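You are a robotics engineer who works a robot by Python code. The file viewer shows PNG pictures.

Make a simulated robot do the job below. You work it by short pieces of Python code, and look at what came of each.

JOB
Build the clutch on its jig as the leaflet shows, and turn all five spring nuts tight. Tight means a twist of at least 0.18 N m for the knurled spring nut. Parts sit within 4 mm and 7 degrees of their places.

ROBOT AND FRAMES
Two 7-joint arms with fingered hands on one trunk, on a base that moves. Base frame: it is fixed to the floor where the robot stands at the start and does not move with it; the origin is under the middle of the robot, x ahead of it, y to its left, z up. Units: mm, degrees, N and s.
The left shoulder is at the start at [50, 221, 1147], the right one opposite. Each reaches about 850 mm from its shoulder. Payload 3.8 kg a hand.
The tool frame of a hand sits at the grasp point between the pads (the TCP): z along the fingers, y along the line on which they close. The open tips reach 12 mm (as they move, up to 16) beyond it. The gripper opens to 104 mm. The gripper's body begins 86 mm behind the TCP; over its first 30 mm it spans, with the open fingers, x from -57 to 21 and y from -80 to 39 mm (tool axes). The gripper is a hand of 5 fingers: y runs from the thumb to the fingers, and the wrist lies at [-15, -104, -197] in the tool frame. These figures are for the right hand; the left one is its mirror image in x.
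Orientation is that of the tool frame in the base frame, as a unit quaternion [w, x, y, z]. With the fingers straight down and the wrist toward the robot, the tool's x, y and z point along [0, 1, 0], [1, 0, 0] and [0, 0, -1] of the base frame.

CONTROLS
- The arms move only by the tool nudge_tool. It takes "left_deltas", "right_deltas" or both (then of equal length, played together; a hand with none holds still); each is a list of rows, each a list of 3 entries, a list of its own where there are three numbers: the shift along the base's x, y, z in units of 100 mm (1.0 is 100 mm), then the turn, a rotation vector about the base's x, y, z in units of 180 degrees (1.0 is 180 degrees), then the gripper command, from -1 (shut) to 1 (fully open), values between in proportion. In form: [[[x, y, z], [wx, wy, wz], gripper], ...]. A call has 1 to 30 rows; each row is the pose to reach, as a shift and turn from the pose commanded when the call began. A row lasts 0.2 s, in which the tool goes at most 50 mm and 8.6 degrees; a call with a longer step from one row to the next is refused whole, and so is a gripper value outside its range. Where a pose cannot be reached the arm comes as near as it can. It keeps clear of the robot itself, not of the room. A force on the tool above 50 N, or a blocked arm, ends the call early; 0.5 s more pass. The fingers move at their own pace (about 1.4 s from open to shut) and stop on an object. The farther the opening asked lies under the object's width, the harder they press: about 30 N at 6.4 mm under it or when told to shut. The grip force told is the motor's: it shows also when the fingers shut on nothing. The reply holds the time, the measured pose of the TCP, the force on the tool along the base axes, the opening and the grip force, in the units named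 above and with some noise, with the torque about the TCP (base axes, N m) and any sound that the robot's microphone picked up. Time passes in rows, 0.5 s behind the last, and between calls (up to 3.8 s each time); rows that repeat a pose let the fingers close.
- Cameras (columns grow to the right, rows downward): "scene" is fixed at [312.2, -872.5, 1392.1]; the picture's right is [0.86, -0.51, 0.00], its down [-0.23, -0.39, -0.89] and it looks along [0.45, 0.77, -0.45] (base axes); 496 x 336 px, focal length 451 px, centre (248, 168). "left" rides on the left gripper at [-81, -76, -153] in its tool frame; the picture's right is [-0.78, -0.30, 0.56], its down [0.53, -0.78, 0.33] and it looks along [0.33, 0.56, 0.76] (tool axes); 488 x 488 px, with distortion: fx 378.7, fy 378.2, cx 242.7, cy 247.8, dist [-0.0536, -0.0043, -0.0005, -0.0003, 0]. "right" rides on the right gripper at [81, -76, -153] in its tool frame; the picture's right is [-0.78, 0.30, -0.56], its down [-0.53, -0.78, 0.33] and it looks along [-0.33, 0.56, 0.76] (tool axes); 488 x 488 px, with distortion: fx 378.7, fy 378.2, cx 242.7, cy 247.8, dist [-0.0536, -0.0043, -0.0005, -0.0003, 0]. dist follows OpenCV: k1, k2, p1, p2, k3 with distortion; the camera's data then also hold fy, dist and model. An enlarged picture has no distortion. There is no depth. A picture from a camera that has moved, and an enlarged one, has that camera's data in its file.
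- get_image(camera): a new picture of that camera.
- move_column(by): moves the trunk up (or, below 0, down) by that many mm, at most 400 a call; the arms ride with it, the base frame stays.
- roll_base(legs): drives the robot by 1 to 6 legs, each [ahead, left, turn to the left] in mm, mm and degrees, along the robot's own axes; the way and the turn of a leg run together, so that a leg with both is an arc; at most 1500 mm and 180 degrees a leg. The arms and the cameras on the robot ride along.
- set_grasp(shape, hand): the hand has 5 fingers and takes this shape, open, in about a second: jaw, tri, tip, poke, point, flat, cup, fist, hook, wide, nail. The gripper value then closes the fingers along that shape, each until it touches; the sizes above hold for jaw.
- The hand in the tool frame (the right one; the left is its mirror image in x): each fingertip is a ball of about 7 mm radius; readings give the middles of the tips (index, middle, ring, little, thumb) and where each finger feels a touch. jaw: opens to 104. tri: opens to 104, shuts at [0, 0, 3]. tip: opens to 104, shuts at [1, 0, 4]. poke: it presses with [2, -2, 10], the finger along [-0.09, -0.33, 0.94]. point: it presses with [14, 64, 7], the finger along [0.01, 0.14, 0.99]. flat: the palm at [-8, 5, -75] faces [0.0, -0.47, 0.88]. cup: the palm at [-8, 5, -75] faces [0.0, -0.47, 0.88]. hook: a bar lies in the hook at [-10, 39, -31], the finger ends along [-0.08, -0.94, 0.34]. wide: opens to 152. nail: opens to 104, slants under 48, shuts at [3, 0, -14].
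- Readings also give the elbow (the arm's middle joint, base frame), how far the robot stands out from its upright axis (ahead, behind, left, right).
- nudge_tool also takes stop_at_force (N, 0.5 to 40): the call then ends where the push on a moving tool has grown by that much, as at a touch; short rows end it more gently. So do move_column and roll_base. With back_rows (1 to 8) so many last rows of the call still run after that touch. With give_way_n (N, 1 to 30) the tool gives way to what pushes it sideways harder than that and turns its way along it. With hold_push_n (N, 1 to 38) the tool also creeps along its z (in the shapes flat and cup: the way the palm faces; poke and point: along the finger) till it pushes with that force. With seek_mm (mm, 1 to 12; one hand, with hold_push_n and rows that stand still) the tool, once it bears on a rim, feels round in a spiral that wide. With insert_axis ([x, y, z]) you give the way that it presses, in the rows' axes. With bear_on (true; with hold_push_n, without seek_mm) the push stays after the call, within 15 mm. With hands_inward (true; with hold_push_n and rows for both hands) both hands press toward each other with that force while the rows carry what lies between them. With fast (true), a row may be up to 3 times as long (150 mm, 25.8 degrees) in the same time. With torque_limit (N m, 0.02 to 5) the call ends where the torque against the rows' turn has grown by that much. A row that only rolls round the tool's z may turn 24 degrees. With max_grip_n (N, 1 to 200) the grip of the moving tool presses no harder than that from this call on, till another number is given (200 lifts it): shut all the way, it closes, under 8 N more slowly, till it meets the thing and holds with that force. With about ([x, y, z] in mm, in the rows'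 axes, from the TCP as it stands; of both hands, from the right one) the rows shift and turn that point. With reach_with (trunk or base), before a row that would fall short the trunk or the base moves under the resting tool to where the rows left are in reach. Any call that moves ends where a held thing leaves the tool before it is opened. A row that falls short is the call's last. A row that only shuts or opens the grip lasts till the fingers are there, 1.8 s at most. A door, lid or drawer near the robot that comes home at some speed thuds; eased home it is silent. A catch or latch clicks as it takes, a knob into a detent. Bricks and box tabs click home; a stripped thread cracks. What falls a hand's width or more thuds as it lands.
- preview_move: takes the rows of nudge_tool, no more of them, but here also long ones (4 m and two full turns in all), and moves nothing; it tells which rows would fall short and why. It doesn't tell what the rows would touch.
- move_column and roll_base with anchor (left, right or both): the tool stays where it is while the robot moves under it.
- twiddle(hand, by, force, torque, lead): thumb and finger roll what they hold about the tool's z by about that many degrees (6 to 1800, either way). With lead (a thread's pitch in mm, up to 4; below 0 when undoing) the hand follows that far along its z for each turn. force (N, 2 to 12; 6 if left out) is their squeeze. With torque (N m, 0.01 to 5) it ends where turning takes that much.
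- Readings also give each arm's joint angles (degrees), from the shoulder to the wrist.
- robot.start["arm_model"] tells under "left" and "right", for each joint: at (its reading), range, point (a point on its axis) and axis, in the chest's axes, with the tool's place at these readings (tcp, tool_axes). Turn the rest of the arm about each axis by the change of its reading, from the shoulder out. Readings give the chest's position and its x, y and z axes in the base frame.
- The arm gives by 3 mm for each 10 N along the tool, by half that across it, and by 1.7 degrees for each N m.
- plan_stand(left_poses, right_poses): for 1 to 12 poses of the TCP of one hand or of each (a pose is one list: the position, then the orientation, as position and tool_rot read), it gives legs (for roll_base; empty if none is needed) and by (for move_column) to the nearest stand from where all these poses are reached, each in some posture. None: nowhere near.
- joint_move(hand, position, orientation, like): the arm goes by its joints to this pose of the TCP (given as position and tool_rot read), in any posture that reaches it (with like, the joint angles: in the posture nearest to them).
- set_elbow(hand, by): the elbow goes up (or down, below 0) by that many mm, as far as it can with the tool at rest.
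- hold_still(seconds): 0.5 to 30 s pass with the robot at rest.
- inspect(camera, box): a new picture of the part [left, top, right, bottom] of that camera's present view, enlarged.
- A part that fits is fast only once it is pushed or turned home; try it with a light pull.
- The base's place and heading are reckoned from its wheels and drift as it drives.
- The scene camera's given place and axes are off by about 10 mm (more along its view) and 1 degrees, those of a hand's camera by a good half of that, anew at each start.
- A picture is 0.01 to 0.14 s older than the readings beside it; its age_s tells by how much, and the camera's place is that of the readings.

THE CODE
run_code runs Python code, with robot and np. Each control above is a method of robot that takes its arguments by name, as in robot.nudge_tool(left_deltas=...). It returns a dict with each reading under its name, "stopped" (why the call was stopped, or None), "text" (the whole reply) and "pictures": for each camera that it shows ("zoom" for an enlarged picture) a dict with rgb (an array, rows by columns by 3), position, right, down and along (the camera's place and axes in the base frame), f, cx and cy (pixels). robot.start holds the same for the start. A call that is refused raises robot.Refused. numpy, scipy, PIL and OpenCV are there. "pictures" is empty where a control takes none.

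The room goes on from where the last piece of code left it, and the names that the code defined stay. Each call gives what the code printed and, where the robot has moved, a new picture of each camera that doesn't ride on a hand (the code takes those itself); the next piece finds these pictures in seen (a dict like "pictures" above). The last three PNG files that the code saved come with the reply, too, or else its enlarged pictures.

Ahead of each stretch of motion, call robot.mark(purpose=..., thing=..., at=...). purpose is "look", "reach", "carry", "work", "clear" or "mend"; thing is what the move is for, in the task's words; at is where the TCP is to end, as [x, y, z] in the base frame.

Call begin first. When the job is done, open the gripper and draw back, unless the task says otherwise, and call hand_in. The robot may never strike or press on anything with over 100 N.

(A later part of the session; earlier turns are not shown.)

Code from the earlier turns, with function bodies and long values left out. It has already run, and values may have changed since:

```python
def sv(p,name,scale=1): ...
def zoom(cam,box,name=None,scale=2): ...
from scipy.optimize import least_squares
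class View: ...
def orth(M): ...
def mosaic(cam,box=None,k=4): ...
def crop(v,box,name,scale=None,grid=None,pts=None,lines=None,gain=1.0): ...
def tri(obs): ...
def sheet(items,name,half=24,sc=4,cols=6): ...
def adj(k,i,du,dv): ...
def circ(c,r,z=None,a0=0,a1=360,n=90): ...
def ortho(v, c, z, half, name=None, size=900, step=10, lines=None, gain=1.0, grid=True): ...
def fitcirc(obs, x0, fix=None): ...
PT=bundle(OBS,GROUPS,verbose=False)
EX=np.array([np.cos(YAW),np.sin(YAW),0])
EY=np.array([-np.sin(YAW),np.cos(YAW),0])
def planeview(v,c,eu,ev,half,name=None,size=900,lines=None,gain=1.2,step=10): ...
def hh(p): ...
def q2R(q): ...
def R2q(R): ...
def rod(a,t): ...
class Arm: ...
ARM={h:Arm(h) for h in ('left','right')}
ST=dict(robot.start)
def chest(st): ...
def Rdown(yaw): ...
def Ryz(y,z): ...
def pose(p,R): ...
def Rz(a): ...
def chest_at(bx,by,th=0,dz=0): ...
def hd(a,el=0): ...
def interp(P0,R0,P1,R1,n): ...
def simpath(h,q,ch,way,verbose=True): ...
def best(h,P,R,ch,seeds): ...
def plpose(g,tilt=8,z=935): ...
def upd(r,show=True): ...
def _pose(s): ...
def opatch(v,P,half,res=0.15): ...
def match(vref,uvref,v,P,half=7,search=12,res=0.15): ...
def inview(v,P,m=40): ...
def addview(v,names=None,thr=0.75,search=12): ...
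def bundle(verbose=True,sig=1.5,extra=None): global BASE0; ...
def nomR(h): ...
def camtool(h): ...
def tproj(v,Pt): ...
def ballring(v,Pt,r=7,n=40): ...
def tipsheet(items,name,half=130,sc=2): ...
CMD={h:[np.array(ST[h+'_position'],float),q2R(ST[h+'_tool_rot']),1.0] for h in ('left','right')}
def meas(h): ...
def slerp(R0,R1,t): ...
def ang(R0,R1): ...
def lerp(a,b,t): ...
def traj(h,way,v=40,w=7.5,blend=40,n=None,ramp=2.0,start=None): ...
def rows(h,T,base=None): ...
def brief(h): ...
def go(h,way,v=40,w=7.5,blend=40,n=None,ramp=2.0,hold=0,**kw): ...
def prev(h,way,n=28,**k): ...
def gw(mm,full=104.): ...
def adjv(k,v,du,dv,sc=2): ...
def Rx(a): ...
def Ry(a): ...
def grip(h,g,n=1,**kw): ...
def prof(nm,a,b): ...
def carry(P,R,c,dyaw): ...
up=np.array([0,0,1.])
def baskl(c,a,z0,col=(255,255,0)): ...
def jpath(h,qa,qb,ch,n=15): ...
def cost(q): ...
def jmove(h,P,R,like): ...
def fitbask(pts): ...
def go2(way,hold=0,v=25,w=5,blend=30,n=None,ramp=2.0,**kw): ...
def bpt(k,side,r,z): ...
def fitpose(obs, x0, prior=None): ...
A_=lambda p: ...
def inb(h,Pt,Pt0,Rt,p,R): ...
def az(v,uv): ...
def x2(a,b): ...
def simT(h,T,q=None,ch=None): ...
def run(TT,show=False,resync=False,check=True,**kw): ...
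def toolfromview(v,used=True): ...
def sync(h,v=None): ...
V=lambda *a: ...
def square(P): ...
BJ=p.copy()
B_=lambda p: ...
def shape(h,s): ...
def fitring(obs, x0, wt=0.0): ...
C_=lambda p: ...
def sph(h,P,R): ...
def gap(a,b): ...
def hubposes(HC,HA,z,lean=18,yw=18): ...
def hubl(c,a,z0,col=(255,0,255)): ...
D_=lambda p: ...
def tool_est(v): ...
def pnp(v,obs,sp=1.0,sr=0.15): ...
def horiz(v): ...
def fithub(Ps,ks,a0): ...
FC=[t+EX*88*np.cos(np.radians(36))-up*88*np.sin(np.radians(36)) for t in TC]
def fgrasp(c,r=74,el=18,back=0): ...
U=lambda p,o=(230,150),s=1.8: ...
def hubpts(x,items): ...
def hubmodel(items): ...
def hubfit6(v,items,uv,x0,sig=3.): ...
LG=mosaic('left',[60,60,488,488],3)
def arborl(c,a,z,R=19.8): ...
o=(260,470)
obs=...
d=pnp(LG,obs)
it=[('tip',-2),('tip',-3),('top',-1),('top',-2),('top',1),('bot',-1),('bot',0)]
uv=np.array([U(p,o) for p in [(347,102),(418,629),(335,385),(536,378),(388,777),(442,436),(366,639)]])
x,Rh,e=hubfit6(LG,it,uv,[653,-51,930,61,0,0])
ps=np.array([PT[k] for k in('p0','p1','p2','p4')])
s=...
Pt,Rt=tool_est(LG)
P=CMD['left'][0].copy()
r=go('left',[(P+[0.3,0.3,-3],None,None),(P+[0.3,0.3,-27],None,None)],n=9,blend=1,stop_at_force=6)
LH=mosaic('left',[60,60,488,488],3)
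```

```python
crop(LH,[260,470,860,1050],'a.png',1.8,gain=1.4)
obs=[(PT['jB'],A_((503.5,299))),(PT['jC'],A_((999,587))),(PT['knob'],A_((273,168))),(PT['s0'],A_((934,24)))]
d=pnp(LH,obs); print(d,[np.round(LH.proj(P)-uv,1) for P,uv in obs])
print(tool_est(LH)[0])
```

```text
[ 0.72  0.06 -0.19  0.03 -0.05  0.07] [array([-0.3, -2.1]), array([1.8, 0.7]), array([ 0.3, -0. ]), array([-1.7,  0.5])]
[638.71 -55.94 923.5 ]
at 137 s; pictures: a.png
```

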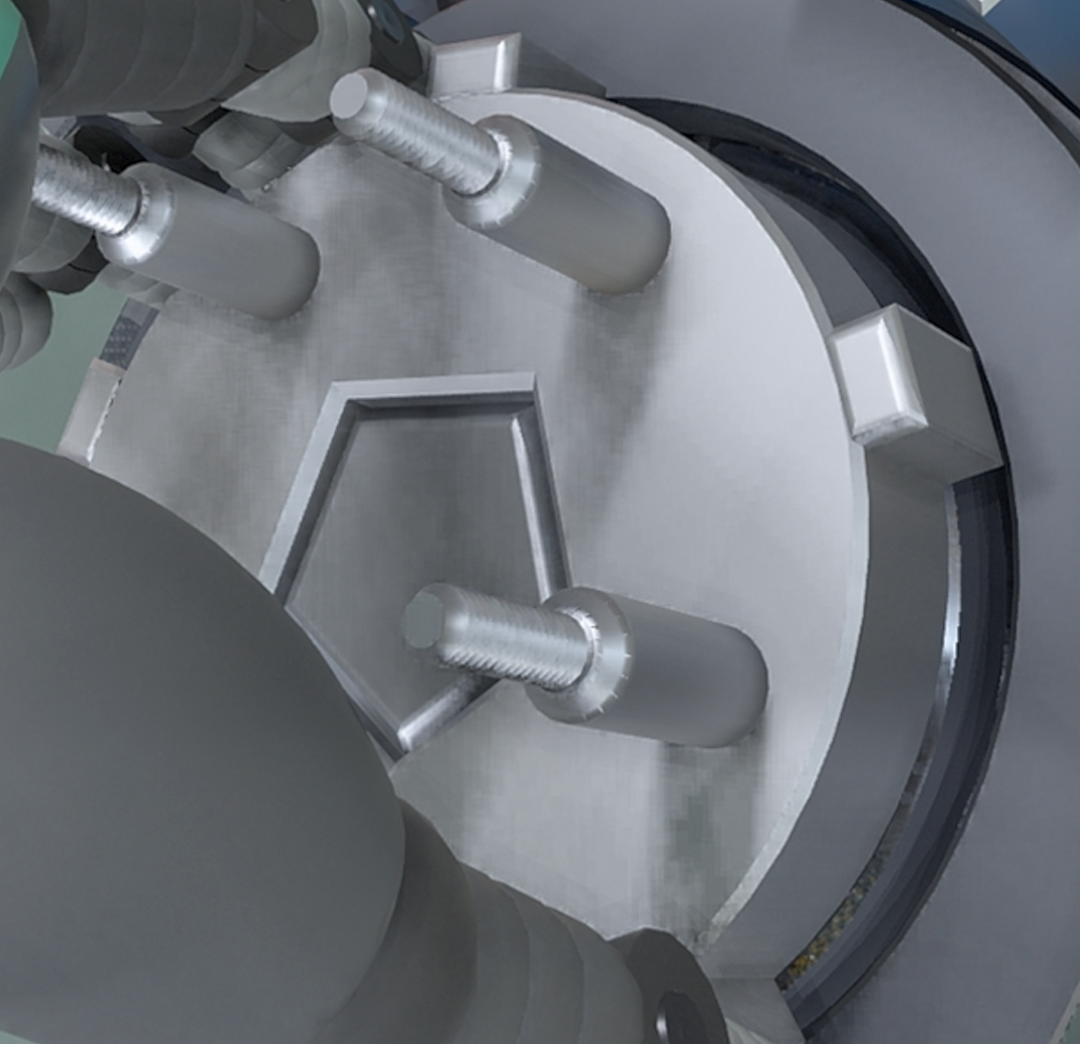

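```python
it=[('tip',-2),('tip',-3),('top',-1),('top',-2),('top',1)]
uv=np.array([U(p,o) for p in [(346,96),(423,620),(331,381),(535,372),(392,772)]])
x,Rh,e=hubfit6(LH,it,uv,[653,-51,908,61,0,0],sig=1); print(x,e)
for z in (921,922,923,924): print(z,[LH.onz(U(p,o),z).round(1) for p in [(360,419),(512,417),(398,738)]])
print(ST['left_force'])
```

```text
[653.93 -51.46 907.02  61.33  -0.63  -0.24] 2.1302870898043693
921 [array([672.8, -53.4, 921. ]), array([657.9, -66.9, 921. ]), array([642.9, -36.2, 921. ])]
922 [array([672.1, -53.8, 922. ]), array([657.2, -67.2, 922. ]), array([642.3, -36.7, 922. ])]
923 [array([671.3, -54.2, 923. ]), array([656.5, -67.5, 923. ]), array([641.7, -37.2, 923. ])]
924 [array([670.5, -54.6, 924. ]), array([655.8, -67.8, 924. ]), array([641.1, -37.7, 924. ])]
[1.4, -0.3, -2.5]
at 137 s; pictures: none, as the robot has not moved
```

```python
P,R,_=CMD['left']
RO=Rdown(-45); PO=np.array([590,120,1052.])
g1=gw(126,152)
way=[(P+up*62,R,g1),(PO,RO,gw(60,152))]
T=traj('left',way,v=35,w=6,blend=25,start=(P,R,g1)); w,mm,mj,Q=simT('left',T); print(len(T),w,mm,mj,Q[-1])
print(np.array([np.r_[t[0],t[2]] for t in T]).round(1))
print(ARM['left'].fk(Q[-1],chest(ST))[2])
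```

```text
10 0.0016749949464450185 17.48741703343157 8.890498834774768 [ 84.44  69.8  -49.43 126.    94.59 -77.87  10.91]
[[ 639.7  -57.2  931.6    0.7]
 [ 639.7  -57.2  955.2    0.7]
 [ 637.4  -49.2  984.6    0.6]
 [ 630.   -22.5  998.7    0.5]
 [ 622.     6.  1009.4    0.3]
 [ 614.    34.5 1020.     0.2]
 [ 606.    63.  1030.7    0.1]
 [ 598.    91.5 1041.3   -0.1]
 [ 592.   112.9 1049.3   -0.2]
 [ 590.   120.  1052.    -0.2]]
[[ 217.94  100.91 1122.65]
 [ 217.74  169.91 1122.66]
 [ 246.64  252.21 1114.79]
 [ 339.64  436.52 1109.25]
 [ 415.06  374.44 1157.83]
 [ 526.74  204.44 1249.2 ]
 [ 550.1   181.07 1205.3 ]]
at 137 s; pictures: none, as the robot has not moved
```

```python
robot.mark(purpose='clear',thing='hub',at=[float(a) for a in PO])
r=grip('left',g1,n=1)
print(ST['left_fingertips'],r.get('left_touch'))
if ST['left_width']>120:
    r=go('left',[(P+up*76,R,g1),(PO,RO,gw(60,152))],v=35,w=6,blend=25,hold=1)
    LI=mosaic('left',None,3)
    HJ=np.array([653.4,-51.4,906.])
    crop(LI,[0,0,LI.img.shape[1],LI.img.shape[0]],'a.png',0.7,lines=hubl(HJ,61,906)+baskl(BJ,-11.3,BJ[2])[:5],gain=1.2)
```

```text
> left_mean force: [0.16, -0.03, -0.32]
left t=138.4 P [639.2 -55.8 924. ] cmd [639.7 -57.2 923.7] dang 0.2 F [-0.2, -0.8, -0.3] M [0.03, -0.03, 0.0] w 126.9 gf 0.3 q [77, 29, -68, 115, 47, -91, 57]
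[[-5.9, 69.3, -3.4], [11.8, 70.2, -2.9], [27.9, 70.3, -6.9], [43.1, 67.2, -26.2], [0.8, -70.7, -4.6]] None
left t=141.0 P [ 588.1  122.4 1050.4] cmd [ 590.  120. 1052.] dang 0.4 F [0.6, -0.6, -0.6] M [-0.02, 0.02, 0.0] w 56.5 gf 0.0 q [71, 65, -35, 127, 90, -84, 11]
at 141 s; pictures: scene, a.png
```

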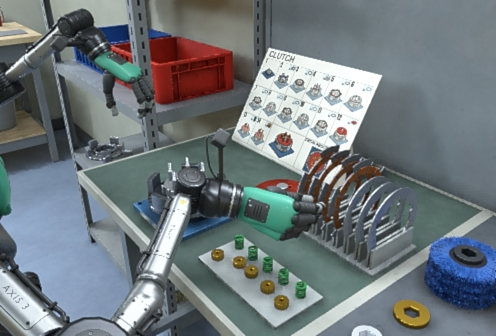

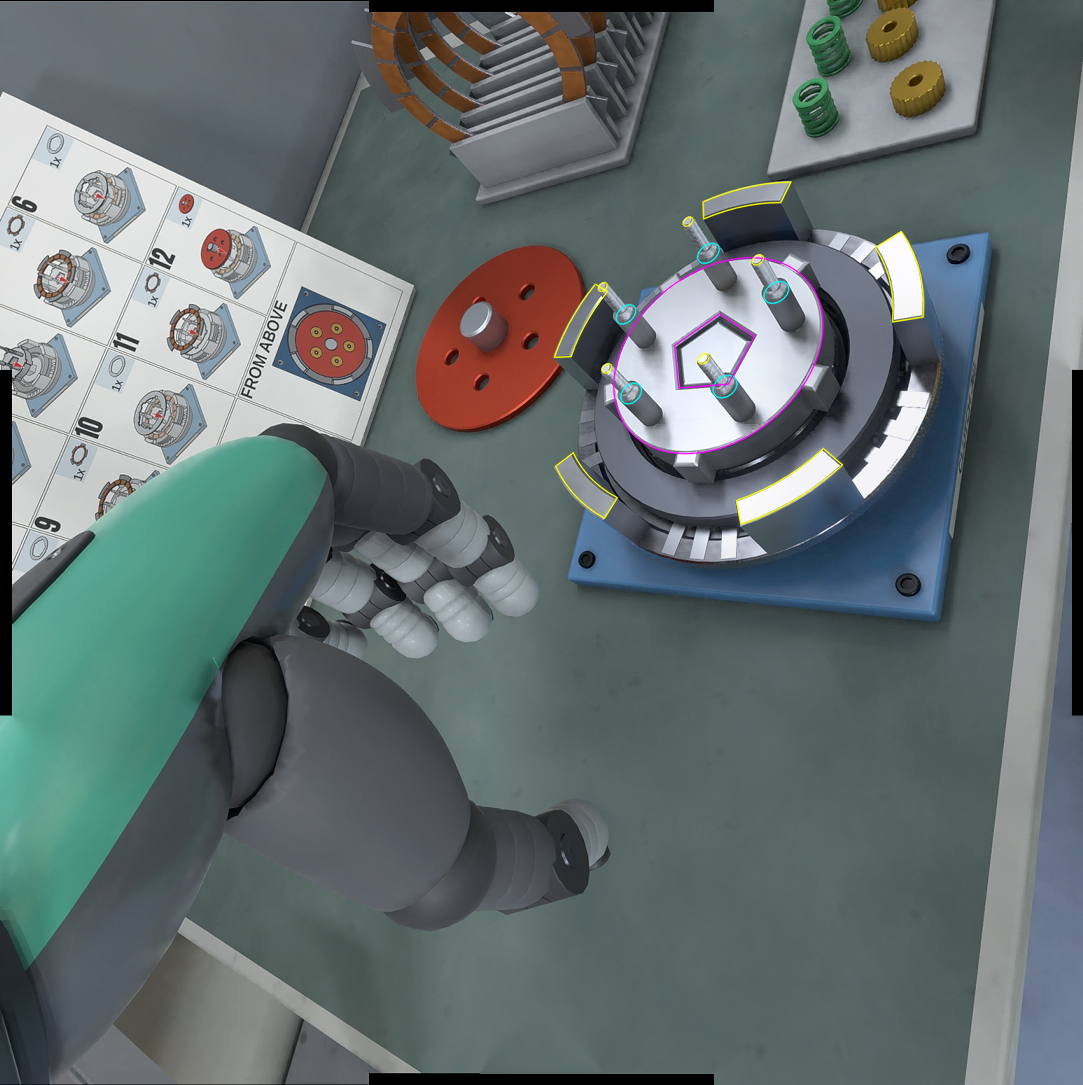

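```python
addview(LI) if False else None
RA=mosaic('right',None,3)
crop(RA,[0,0,RA.img.shape[1],RA.img.shape[0]],'a.png',0.75,gain=1.2)
print(FC,EX,EY)
ch=chest(ST); q=np.array(ST['right_joint angles'])
Pf,Rf=fgrasp(FC[3]); print(Pf)
Pp,Rpl=plpose(241)
simpath('right',q,ch,[('pick',Pf,Rf),('out',Pf+up*55-EX*40,Rf),('mid',[700,-250,1050],slerp(Rf,Rpl,0.6)),('over',Pp+up*110,Rpl),('place',Pp,Rpl)])
```

```text
[array([ 890.9 , -250.4 ,  942.68]), array([ 893.85, -278.1 ,  942.53]), array([ 898.35, -305.72,  941.9 ]), array([ 900.92, -333.76,  942.38])] [0.99 0.12 0.  ] [-0.12  0.99  0.  ]
[ 827.74 -342.61  966.33]
  pick     err 0.0 marg 19 step 5 [ 43.  41. -37. 106. -18. -77. 149.] [ 364. -451.  943.]
  out      err 0.0 marg 26 step 4 [ 37.  40. -26. 118. -16. -83. 138.] [ 348. -452.  933.]
  mid      err 0.0 marg 1 step 12 [  43.   22.   -3.  127.   32. -114.  139.] [ 391. -382.  915.]
  over     err 315.1 marg 0 step 18 [ 170.    5.  -57.    2.   91. -115.  161.] [ 300. -274. 1406.]
  place    err 287.3 marg 0 step 17 [ 170.    5.  -54.    2.   91. -115.  161.] [ 298. -272. 1406.]
at 141 s; pictures: a.png
```

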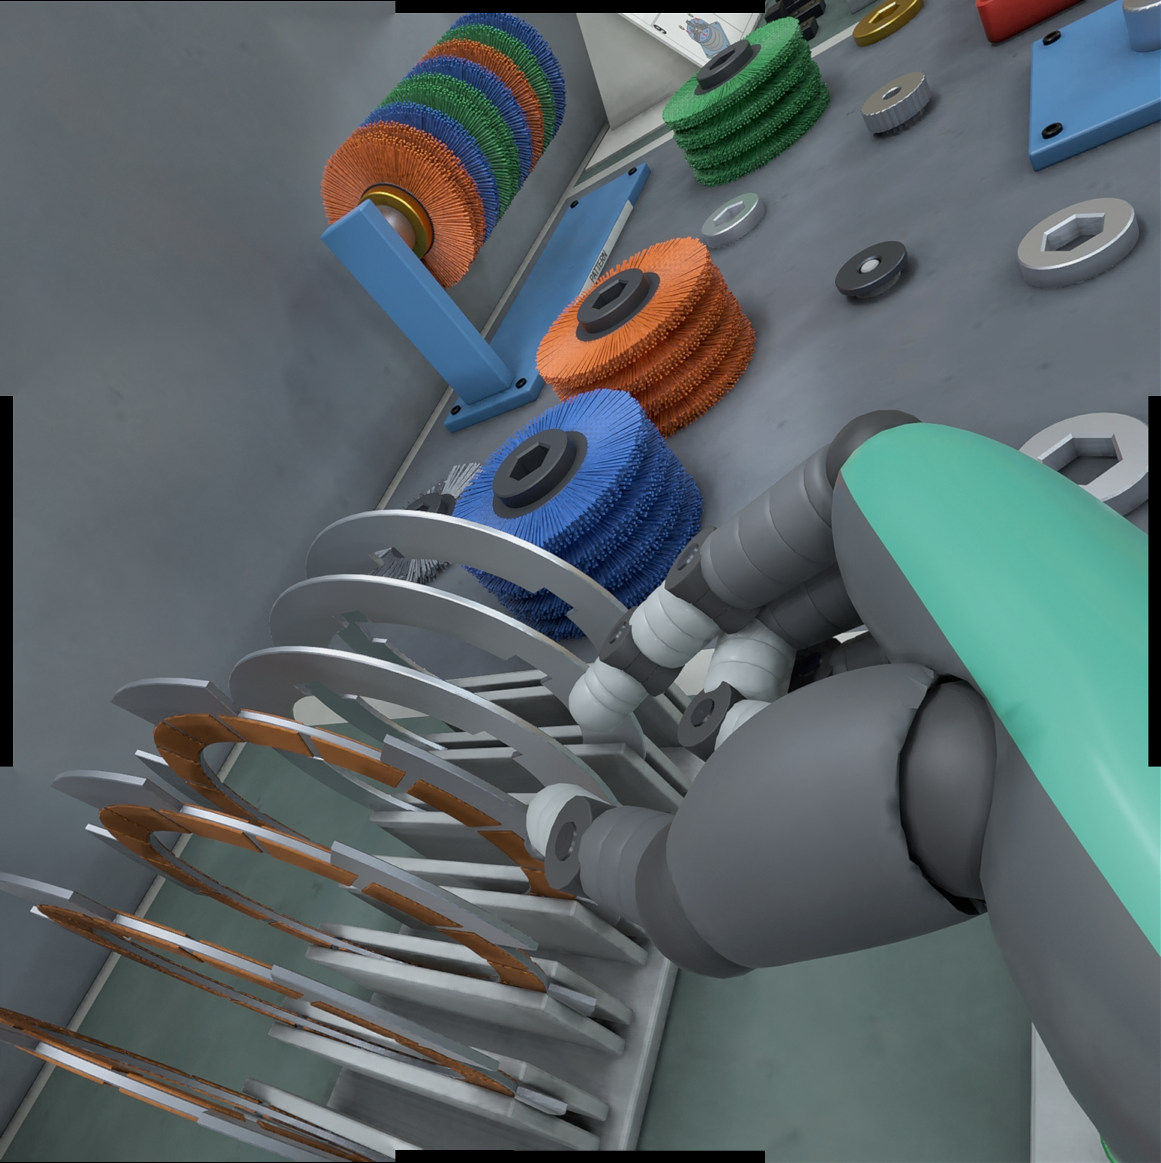

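```python
print(ch)
A=ARM['right']
seeds=[np.array(s,float) for s in ([12,-7,0,130,33,-107,136],[43,22,-3,127,32,-100,139],[30,40,-30,120,20,-90,140],[20,20,20,110,20,-80,100])]
for dz in (0,80,160,240):
    c2=(ch[0]+up*dz,ch[1]) if isinstance(ch,tuple) else None
    row=[]
    for tilt in (0,10,20):
        for z in (925,985,1045):
            P_,R_=plpose(241,tilt,z); m,q_=best('right',P_,R_,c2,seeds); row.append(round(m))
    Pf,Rf=fgrasp(FC[0]); m1,q1=best('right',Pf,Rf,c2,seeds)
    Pf,Rf=fgrasp(np.array([911,-417,930.]),64); m2,q2=best('right',Pf,Rf,c2,seeds)
    print(dz,row,round(m1),q1.round(),round(m2),q2.round())
```

```text
(array([ 176.7,  -52.4, 1131. ]), array([[ 0.99, -0.  ,  0.17],
       [ 0.  ,  1.  ,  0.  ],
       [-0.17, -0.  ,  0.99]]))
0 [-144, -197, -253, -177, -217, -257, -159, -254, -313] 37 [ 35.  17. -28. 105. -37. -78. 135.] 46 [ 30.  23.  -6.  98. -24. -57. 125.]
80 [-86, -120, -180, -122, -164, -203, -123, -178, -234] 30 [ 27.  13. -26.  98. -46. -68. 142.] 39 [ 25.  16.  -3.  90. -34. -45. 130.]
160 [-34, -73, -95, -60, -106, -150, -72, -112, -161] 20 [ 22.   7. -22.  87. -57. -57. 152.] 31 [ 24.   8.   3.  78. -50. -32. 139.]
240 [2, -22, -59, -7, -45, -90, -21, -58, -99] 7 [ 21.  -4. -12.  71. -78. -44. 165.] 6 [ 28.   2.  11.  60. -84. -20. 166.]
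at 141 s; pictures: none, as the robot has not moved
```

```python
C0=np.array([653.4,-51.4,0.])
def plpose(g,tilt=8,z=935,r=78): return C0+hd(g)*r+[0,0,z],Ryz((0,0,-1),hd(g-180,-tilt))
for dz in (0,60,120,180):
    c2=(ch[0]+up*dz,ch[1])
    row=[]
    for tilt in (-15,0,10,20):
        rr=[]
        for z in (925,985,1045):
            P_,R_=plpose(241,tilt,z); m,q_=best('right',P_,R_,c2,seeds); rr.append(round(m))
        row.append(rr)
    print(dz,row)
    for tilt in (-15,0): 
        P_,R_=plpose(241,tilt,925); m,q_=best('right',P_,R_,c2,seeds); print('   ',q_.round(),A.fk(q_,c2)[2][3:].round().tolist())
```

```text
0 [[14, 9, 7], [12, 9, 8], [12, 7, 1], [9, 2, -7]]
    [  1.  -4.   7. 130.  58. -85. 126.] [[204.0, -259.0, 832.0], [308.0, -273.0, 860.0], [497.0, -303.0, 975.0], [522.0, -258.0, 954.0]]
    [ 10.  23.  -5. 132.  58. -81. 151.] [[246.0, -385.0, 855.0], [343.0, -357.0, 896.0], [507.0, -285.0, 1029.0], [528.0, -246.0, 996.0]]
60 [[22, 14, 9], [17, 12, 9], [16, 12, 7], [16, 9, 2]]
    [ -3.  -1.   6. 122.  61. -77. 117.] [[180.0, -269.0, 893.0], [288.0, -281.0, 901.0], [497.0, -303.0, 975.0], [522.0, -258.0, 954.0]]
    [  3.  25.  -7. 127.  57. -72. 143.] [[217.0, -391.0, 916.0], [320.0, -362.0, 936.0], [507.0, -285.0, 1029.0], [528.0, -246.0, 996.0]]
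120 [[30, 22, 14], [24, 17, 12], [22, 16, 12], [21, 16, 9]]
    [ -6.   8.   1. 114.  69. -65. 111.] [[168.0, -314.0, 958.0], [276.0, -313.0, 944.0], [497.0, -303.0, 975.0], [522.0, -258.0, 954.0]]
    [  0.  27. -11. 120.  59. -62. 137.] [[202.0, -399.0, 980.0], [307.0, -368.0, 978.0], [507.0, -285.0, 1029.0], [528.0, -246.0, 996.0]]
180 [[41, 30, 22], [33, 24, 17], [30, 22, 16], [28, 21, 16]]
    [ -1.  31. -19. 103.  90. -39. 104.] [[197.0, -415.0, 1049.0], [294.0, -388.0, 1007.0], [497.0, -303.0, 975.0], [522.0, -258.0, 954.0]]
    [ -0.  28. -16. 111.  62. -53. 130.] [[200.0, -404.0, 1042.0], [302.0, -373.0, 1020.0], [507.0, -285.0, 1029.0], [528.0, -246.0, 996.0]]
at 141 s; pictures: none, as the robot has not moved
```

```python
for dz in (0,100):
    c2=(ch[0]+up*dz,ch[1]); q=np.array(ST['right_joint angles'])
    print('dz',dz)
    Pf,Rf=fgrasp(FC[3])
    if dz: 
        for t in np.linspace(0,1,8): q,_,_=A.ik(CMD['right'][0],CMD['right'][1],q,(ch[0]+up*dz*t,ch[1]),it=25,center=0.03)
    Pp,Rpl=plpose(241,0,925)
    out=simpath('right',q,c2,[('pick',Pf,Rf),('out',Pf+up*55-EX*40,Rf),('mid',[680,-240,1050],slerp(Rf,Rpl,0.7)),('over',Pp+up*110,Rpl),('place',Pp,Rpl),('back',Pp-Rpl[:,2]*35,Rpl),('mid',[690,-240,980],slerp(Rf,Rpl,0.5)),('pre',*fgrasp(FC[0],back=40)),('pick',*fgrasp(FC[0]))])
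```

```text
dz 0
  pick     err 0.0 marg 19 step 5 [ 43.  41. -37. 106. -18. -77. 149.] [ 364. -451.  943.]
  out      err 0.0 marg 26 step 4 [ 37.  40. -26. 118. -16. -83. 138.] [ 348. -452.  933.]
  mid      err 0.0 marg 1 step 7 [  38.   16.    6.  129.   40. -114.  140.] [ 376. -358.  893.]
  over     err 0.0 marg 1 step 5 [  28.   11.   -0.  136.   57. -105.  161.] [ 335. -327.  862.]
  place    err 0.0 marg 8 step 5 [  9.  14.  -2. 132.  54. -88. 146.] [ 243. -341.  840.]
  back     err 0.0 marg 9 step 3 [  4.  16.   4. 135.  59. -89. 144.] [ 221. -357.  844.]
  mid      err 0.0 marg 7 step 6 [ 25.  29.  -8. 134.  23. -96. 142.] [ 314. -409.  883.]
  pre      err 0.0 marg 11 step 9 [ 32.  21. -29. 115. -35. -83. 134.] [ 345. -363.  876.]
  pick     err 0.0 marg 34 step 5 [ 34.  15. -27. 105. -38. -77. 134.] [ 360. -337.  876.]
dz 100
  pick     err 0.0 marg 24 step 5 [ 25.  23. -21.  96. -38. -60. 145.] [ 318. -375.  969.]
  out      err 0.0 marg 31 step 5 [ 19.  21. -14. 111. -35. -65. 133.] [ 292. -370.  958.]
  mid      err 0.0 marg 12 step 7 [  21.    5.   10.  130.   29. -103.  123.] [ 303. -302.  946.]
  over     err 0.0 marg 11 step 4 [ 10.   1.   2. 133.  47. -98. 140.] [ 250. -280.  933.]
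  place    err 0.0 marg 13 step 5 [ -1.   6.  -0. 123.  49. -80. 128.] [ 192. -303.  934.]
  back     err 0.0 marg 19 step 3 [ -5.  10.   4. 125.  55. -80. 126.] [ 173. -324.  939.]
  mid      err 0.0 marg 13 step 7 [  8.  16.  -5. 130.  10. -80. 130.] [ 239. -350.  942.]
  pre      err 0.0 marg 16 step 9 [ 17.   7. -19. 106. -52. -63. 137.] [ 280. -299.  939.]
  pick     err 0.0 marg 27 step 5 [ 23.   4. -18.  96. -53. -59. 139.] [ 309. -283.  946.]
at 141 s; pictures: none, as the robot has not moved
```

```python
robot.mark(purpose='reach',thing='friction plate',at=[828.,-343.,966.])
r=robot.move_column(by=100,anchor='both'); upd(r,False); print(r['stopped'],ST['chest position'],ST['chest axes'],ST['trunk travel left (down, up)'])
brief('left');brief('right'); print(ST['right_elbow'],ST['left_elbow'])
r=shape('right','tri')
```

```text
None [146.5, -50.3, 1229.6] [[0.9979, 0.0029, -0.0654], [-0.0029, 1.0, 0.0], [0.0654, 0.0002, 0.9979]] [-304.0, 152.0]
left t=143.1 P [ 588.3  121.3 1049.9] cmd [ 590.  120. 1052.] dang 0.3 F [-0.5, -0.4, 0.5] M [-0.01, 0.01, 0.0] w 60.0 gf 0.0 q [56, 68, -45, 125, 80, -68, 6]
right t=143.1 P [ 771.  -349.3  983.5] cmd [ 771.09 -349.47  984.87] dang 0.3 F [0.4, 0.6, -0.6] M [-0.04, 0.03, 0.01] w 13.0 gf 0.2 q [35, 49, -51, 105, -22, -75, 167]
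[314.1, -474.4, 1056.6] [299.8, 434.3, 1166.2]
right t=144.0 P [ 771.  -349.3  984.7] cmd [ 771.09 -349.47  984.87] dang 0.2 F [0.1, 0.0, -0.1] M [-0.05, -0.03, 0.02] w 95.4 gf 0.1 q [35, 49, -51, 105, -22, -75, 167]
[[6.8, 54.2, 4.5], [-9.5, 54.6, 3.9], [-25.1, -7.4, -55.7], [-36.0, -7.7, -60.8], [0.4, -59.5, 2.2]]
at 144 s; pictures: scene
```

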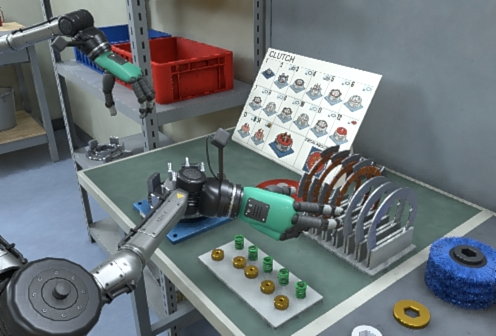

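```python
RB=mosaic('right',None,3)
def fplate(c,u,v,col=(255,0,255),a0=0,t=0.):
    # u: direction of a tab, v: in-plane perpendicular
    n=np.cross(u,v); E=lambda r,a:c+n*t+r*(np.cos(np.radians(a))[:,None]*u+np.sin(np.radians(a))[:,None]*v)
    o=[]
    for k in range(5): o+=[E(88,np.linspace(-18,18,8)+72*k+a0),E(73,np.linspace(18,54,8)+72*k+a0)]
    o=np.vstack(o); return [(np.vstack([o,o[:1]]),col),(E(57.5,np.linspace(0,360,73)),col)]
def splate(c,u,v,col=(0,255,255),a0=0,t=0.):
    n=np.cross(u,v); E=lambda r,a:c+n*t+r*(np.cos(np.radians(a))[:,None]*u+np.sin(np.radians(a))[:,None]*v)
    o=[]
    for k in range(5): o+=[E(57.9,np.array([-6.95,6.95])+72*k+a0),E(51,np.linspace(7.9,64.1,12)+72*k+a0)]
    o=np.vstack(o); return [(np.vstack([o,o[:1]]),col),(E(73,np.linspace(0,360,73)),col)]
SC=[np.array(p) for p in ([904.2,-361.4,930.],[907.5,-389.1,930.],[910.9,-416.8,930.])]
L=[]
for c in FC: L+=fplate(c,up,-EX)
for c in SC: L+=splate(c,up,-EX)
crop(RB,[0,500,1100,1550],'a.png',1.0,gain=1.2,lines=L)
crop(RB,[0,500,1100,1550],'b.png',1.0,gain=1.2)
```

```text
at 144 s; pictures: a.png, b.png
```

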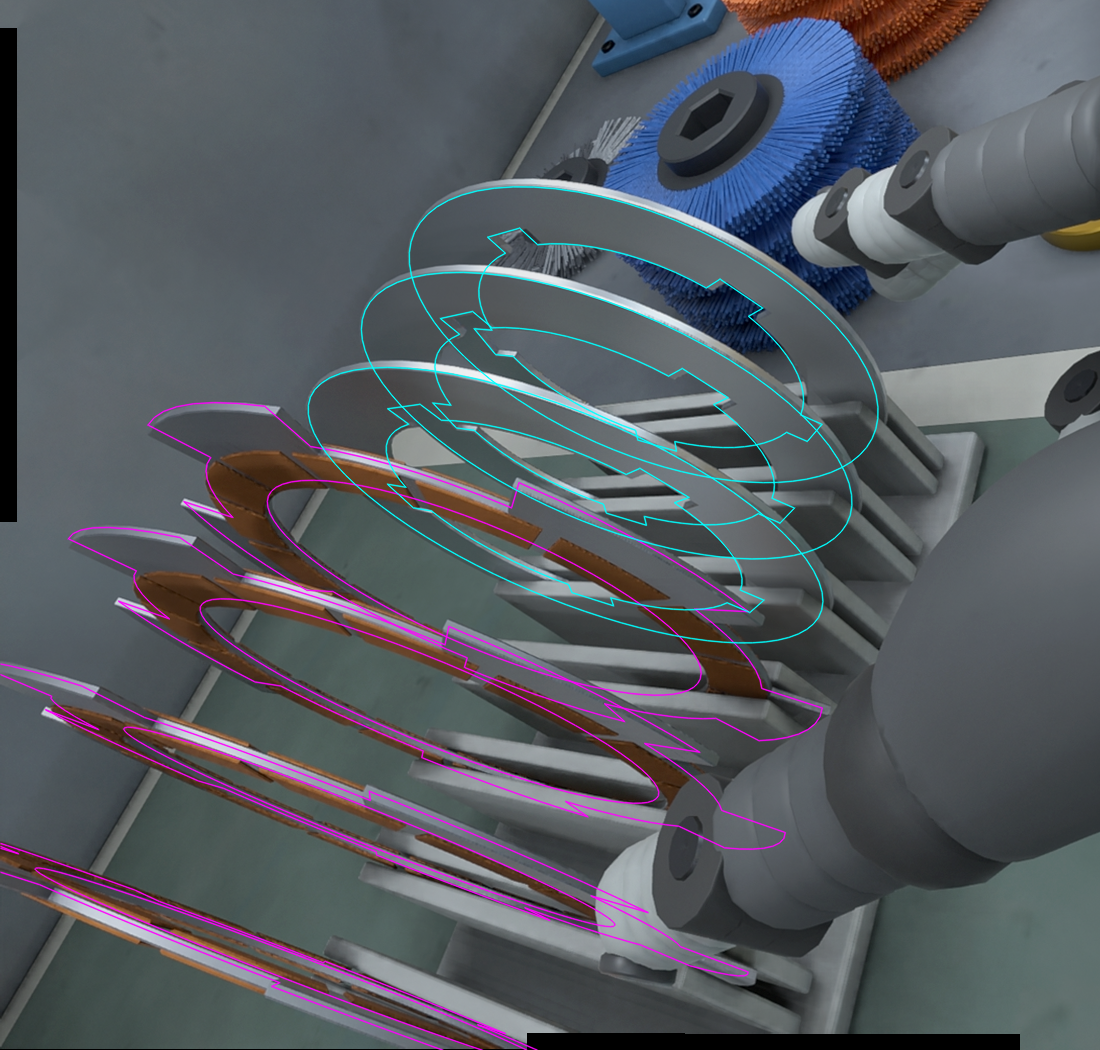

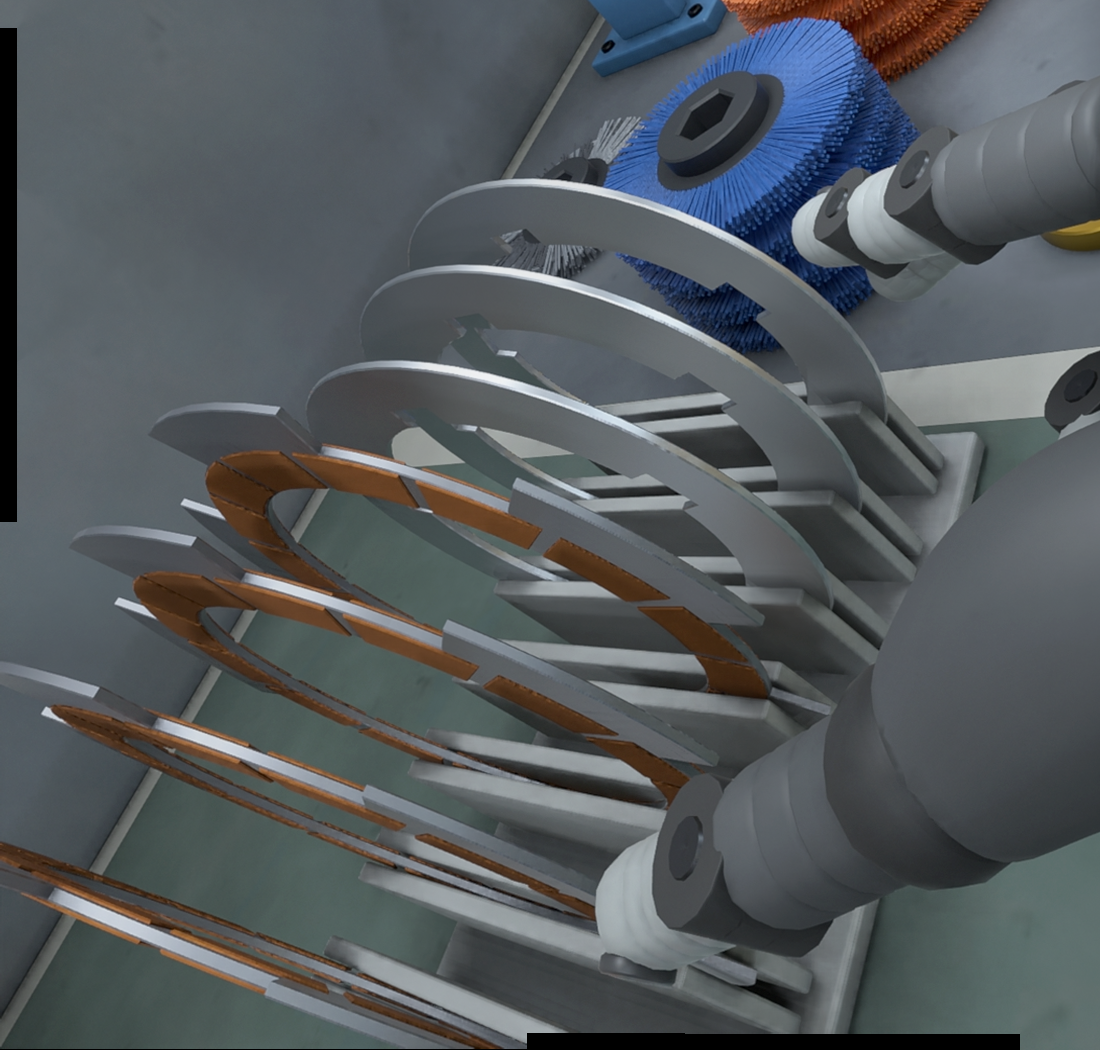

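```python
Pt,Rt=tool_est(RA)
def side(v,x0,name,c=(0,-25),half=60,gain=1.4):
    Pt,Rt=tool_est(v)
    # picture right = tool y, picture up = tool z
    return planeview(v,Pt+Rt@np.array([x0,c[0],c[1]]),Rt[:,1],Rt[:,2],half,name=name,gain=gain)
im=side(RA,0,'a.png',c=(0,-20),half=60)
im=side(RA,9,'b.png',c=(0,-20),half=60)
```

```text
at 144 s; pictures: a.png, b.png
```

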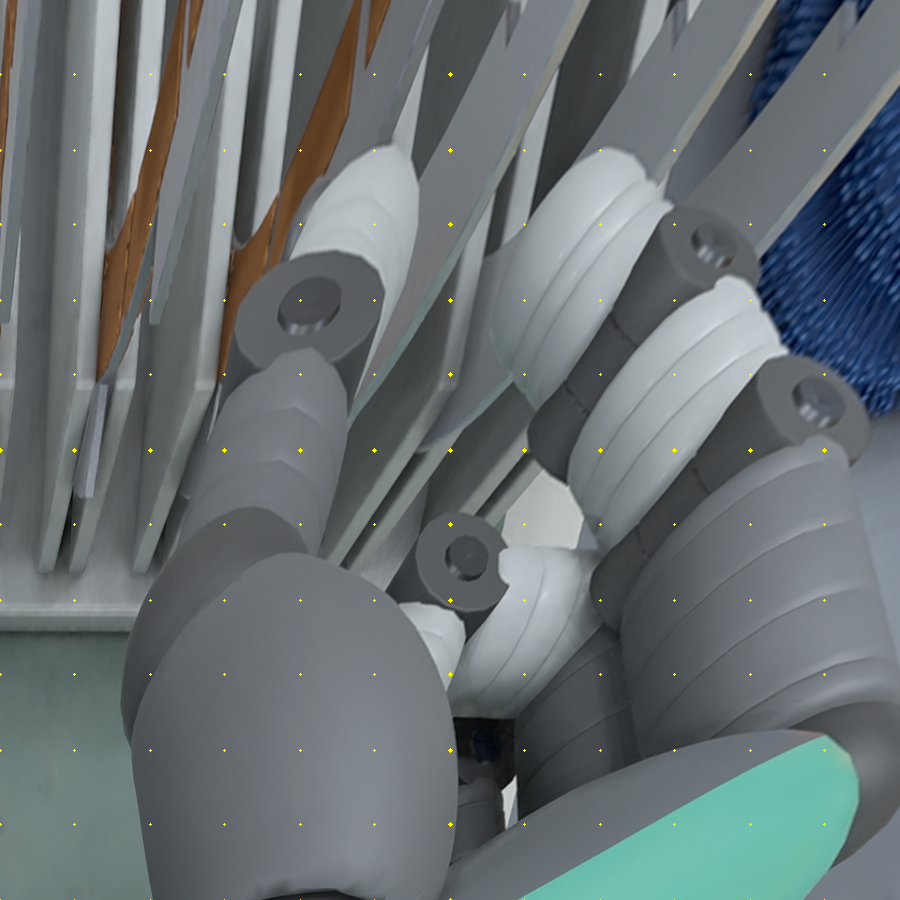

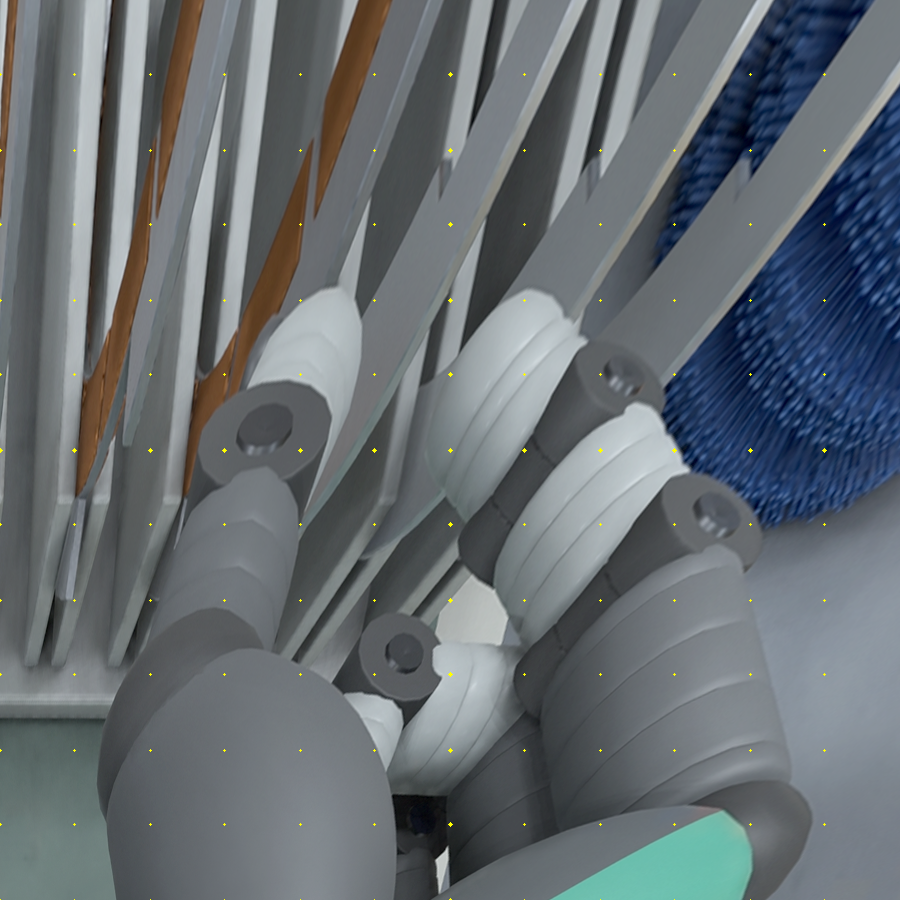

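```python
ch=chest(ST); q=np.array(ST['right_joint angles'])
Pf,Rf=fgrasp(FC[0],76); Pp,Rpl=plpose(241,0,925)
W=[('pre',*fgrasp(FC[0],76,back=30)),('pick',Pf,Rf),('out',Pf+up*55-EX*40,Rf),('mid',[680,-200,1040],slerp(Rf,Rpl,0.7)),('over',Pp+up*100,Rpl),('place',Pp,Rpl),('back',Pp-Rpl[:,2]*35,Rpl),('mid',[690,-290,980],slerp(Rf,Rpl,0.5)),('pre',*fgrasp(SC[2],62,back=40)),('pick',*fgrasp(SC[2],62))]
out=simpath('right',q,ch,W)
print(robot.preview_move(right_deltas=rows('right',traj('right',[(W[0][1],W[0][2],gw(14)),(Pf,Rf,None),(W[2][1],Rf,None),(W[3][1],W[3][2],None),(W[4][1],Rpl,None),(Pp,Rpl,None)],n=30)))['text'])
```

```text
pre      err 0.0 marg 9 step 7 [ 32.  29. -45.  97. -33. -77. 158.] [ 332. -393. 1003.]
  pick     err 0.0 marg 16 step 4 [ 32.  22. -40.  89. -38. -71. 155.] [ 339. -361.  993.]
  out      err 0.0 marg 21 step 6 [ 25.  21. -31. 105. -38. -75. 142.] [ 310. -359.  976.]
  mid      err 0.0 marg 17 step 6 [ 18.   2.   3. 124.  23. -98. 125.] [ 285. -284.  951.]
  over     err 0.0 marg 16 step 5 [  8.   0.   3. 126.  46. -97. 137.] [ 239. -273.  939.]
  place    err 0.0 marg 20 step 5 [ -1.   5.  -0. 117.  49. -80. 127.] [ 192. -297.  935.]
  back     err 0.0 marg 25 step 3 [ -5.   9.   4. 119.  54. -81. 126.] [ 173. -319.  938.]
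  mid      err 0.0 marg 20 step 6 [  6.  20.   2. 123.  19. -77. 125.] [ 226. -372.  955.]
  pre      err 0.0 marg 24 step 11 [ 17.  13.   1.  90. -35. -42. 128.] [ 283. -339.  958.]
  pick     err 0.0 marg 32 step 6 [ 25.   9.   2.  78. -41. -37. 130.] [ 318. -320.  970.]
every row is in reach
right fingertips at the last pose, as now bent (base frame): [[625.0, -120.0, 871.0], [610.0, -111.0, 866.0], [566.0, -156.0, 932.0], [554.0, -155.0, 933.0], [616.0, -118.0, 984.0]]
at 144 s; pictures: scene
```

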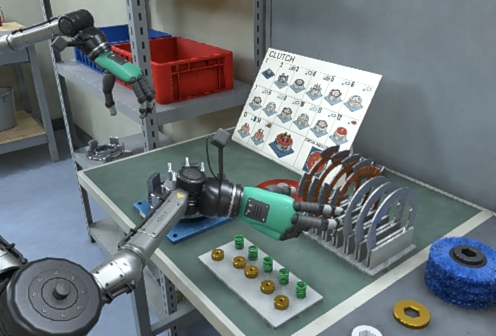

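```python
robot.mark(purpose='reach',thing='friction plate',at=[float(a) for a in Pf])
sync('right',RB)
P1,_=fgrasp(FC[0],76,back=27)
r=go('right',[(P1,Rf,gw(14))],n=7,hold=1)
print(ST['right_fingertips'])
RC=mosaic('right',[60,100,400,440],4)
L=[]
for c in FC[:2]: L+=fplate(c,up,-EX)
crop(RC,[0,0,RC.img.shape[1],RC.img.shape[0]],'a.png',0.75,gain=1.2,lines=L)
```

```text
sync right [[-0.09  0.17 -0.17]
 [ 1.04  1.71 -0.38]]
right t=146.2 P [ 789.6 -262.1  974.8] cmd [ 790.34 -262.57  975.59] dang 0.2 F [-0.3, 0.6, 0.6] M [0.02, 0.02, 0.03] w 13.7 gf 0.1 q [31, 28, -44, 96, -35, -76, 158]
[[8.6, 11.9, 4.7], [-9.2, 13.4, 4.3], [-25.1, -7.4, -55.7], [-36.7, -8.0, -61.6], [0.4, -13.7, 2.8]]
at 146 s; pictures: scene, a.png
```

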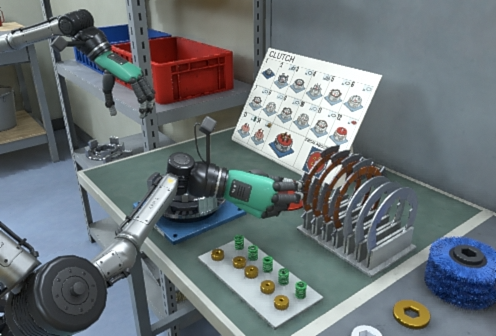

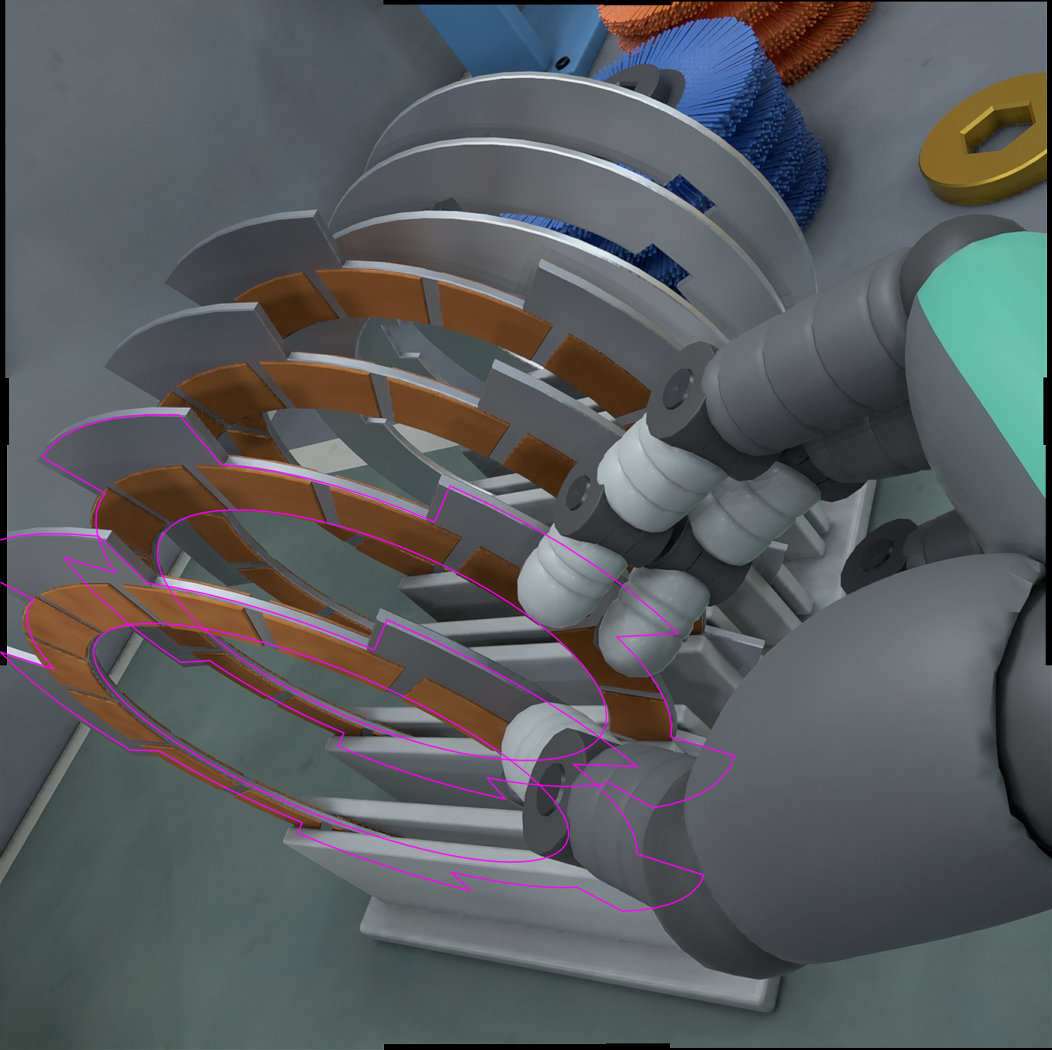

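```python
D75=lambda p:np.array(p,float)/0.75
for i,(a,b) in enumerate([((268,987),(378,616)),((365,793),(440,480)),((445,628),(494,364)),((515,486),(541,264))]):
    Pq,res=tri([(RB,np.array(a)+[0,500]),(RC,D75(b))]); d=Pq-FC[i]
    print(Pq.round(1),res.round(2),'lat %.1f r %.1f el %.1f'%(d@EY,np.hypot(d@EX,d[2]),np.degrees(np.arctan2(d[2],-d@EX))))
Pt,Rt=tool_est(RC); print(Pt,(FC[0]-Pt)@Rt)
planeview(RC,FC[0]+EY*0.5,-EX,up,100,name='a.png',lines=[(np.array([[88*np.cos(np.radians(a)),88*np.sin(np.radians(a))] for a in range(0,361,5)]),(255,0,255)),(np.array([[57.5*np.cos(np.radians(a)),57.5*np.sin(np.radians(a))] for a in range(0,361,5)]),(255,0,255))]);
```

```text
[ 820.6 -258.7  995.2] [0.57 0.57] lat 0.2 r 88.2 el 36.6
[ 822.9 -286.2  995.8] [0.81 0.81] lat 0.5 r 89.1 el 36.7
[ 825.3 -313.4  996.4] [0.75 0.75] lat 1.2 r 91.4 el 36.6
[ 828.4 -340.7  996.3] [0.72 0.72] lat 1.8 r 90.6 el 36.5
[ 791.35 -261.49  975.73] [ -0.72   1.08 105.47]
at 146 s; pictures: a.png
```

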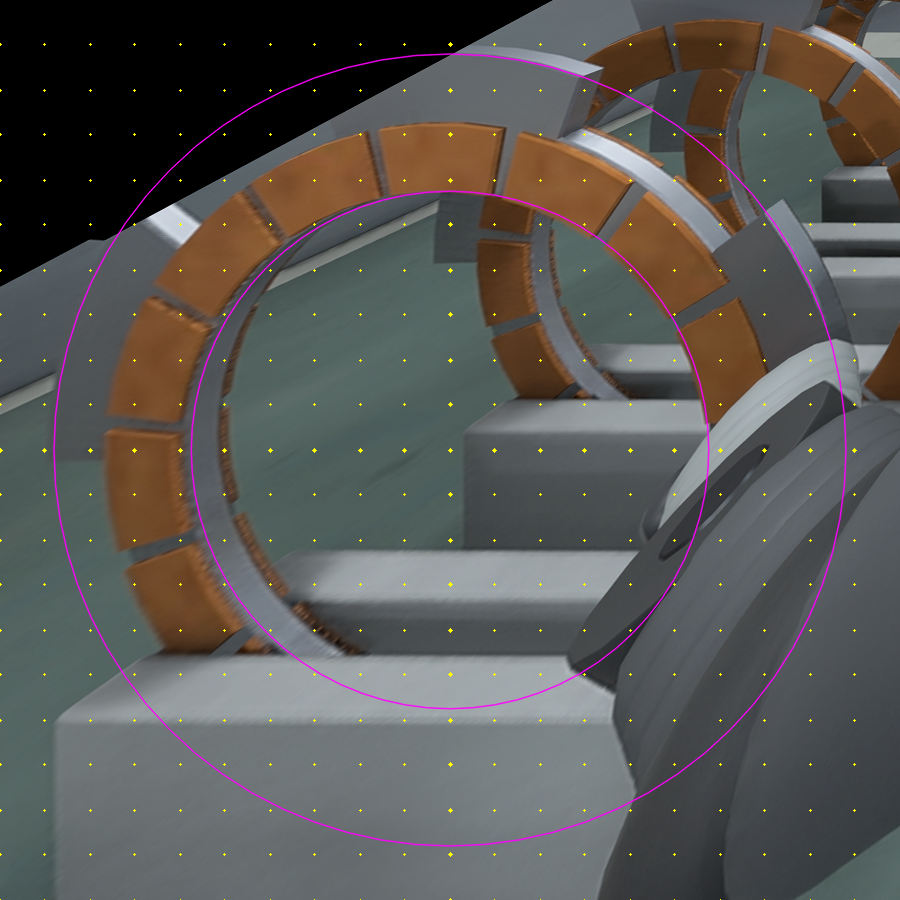

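```python
Pf2=Pf+np.array([-0.5,-0.8,0])
r=go('right',[(Pf2,Rf,None)],n=4,stop_at_force=4)
if not r['stopped']:
    r=grip('right',-1,n=2); print(ST['right_fingertips'])
    if ST['right_grasp_force']>20:
        robot.mark(purpose='carry',thing='friction plate',at=[616.,-120.,925.])
        r=go('right',[(Pf2+up*14,None,None)],n=4,hold=3); print(ST['right_fingertips'])
RD=mosaic('right',[0,100,400,488],3)
crop(RD,[0,0,RD.img.shape[1],RD.img.shape[0]],'a.png',0.8,gain=1.2,lines=fplate(FC[0]+up*14,up,-EX))
```

```text
> right_touch: [-, [-6.8, 26.7, 1.8], -, -, -]
right t=147.9 P [ 813.  -260.   968.9] cmd [ 815.33 -260.29  967.25] dang 0.2 F [-2.7, 0.5, 1.1] M [-0.06, -0.03, -0.08] w 14.2 gf 0.0 q [34, 25, -44, 89, -35, -73, 158]
  > right_mean force: [-0.78, 0.61, 0.24]
  > right_touch: [[11.5, 1.4, 2.4], [-9.5, 1.4, 3.9], -, -, [0.6, -1.8, 2.6]]
right t=149.2 P [ 813.9 -260.9  966.6] cmd [ 815.33 -260.29  967.25] dang 0.3 F [0.0, 0.3, -0.7] M [0.09, 0.06, -0.04] w 0.0 gf 30.1 q [34, 25, -44, 89, -35, -73, 158]
[[11.8, 5.5, 2.9], [-8.8, 4.7, 3.8], [-24.4, -6.5, -59.1], [-36.3, -8.2, -65.3], [-0.8, -7.6, 3.9]]
  > right_mean force: [-0.1, -0.33, -1.44]
  > right_touch: [[9.1, 2.1, 3.5], [-9.2, 0.8, 4.6], -, -, [-0.1, -2.1, 2.7]]
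right t=150.8 P [ 815.2 -261.   982.3] cmd [ 815.33 -260.29  981.25] dang 0.2 F [-0.3, 0.5, -1.8] M [-0.02, 0.06, -0.03] w 0.0 gf 30.4 q [34, 25, -44, 91, -34, -74, 156]
[[8.0, 6.4, 2.3], [-8.8, 4.7, 3.8], [-24.7, -5.3, -66.4], [-37.8, -4.6, -71.4], [0.3, -5.4, 2.6]]
at 151 s; pictures: scene, a.png
```

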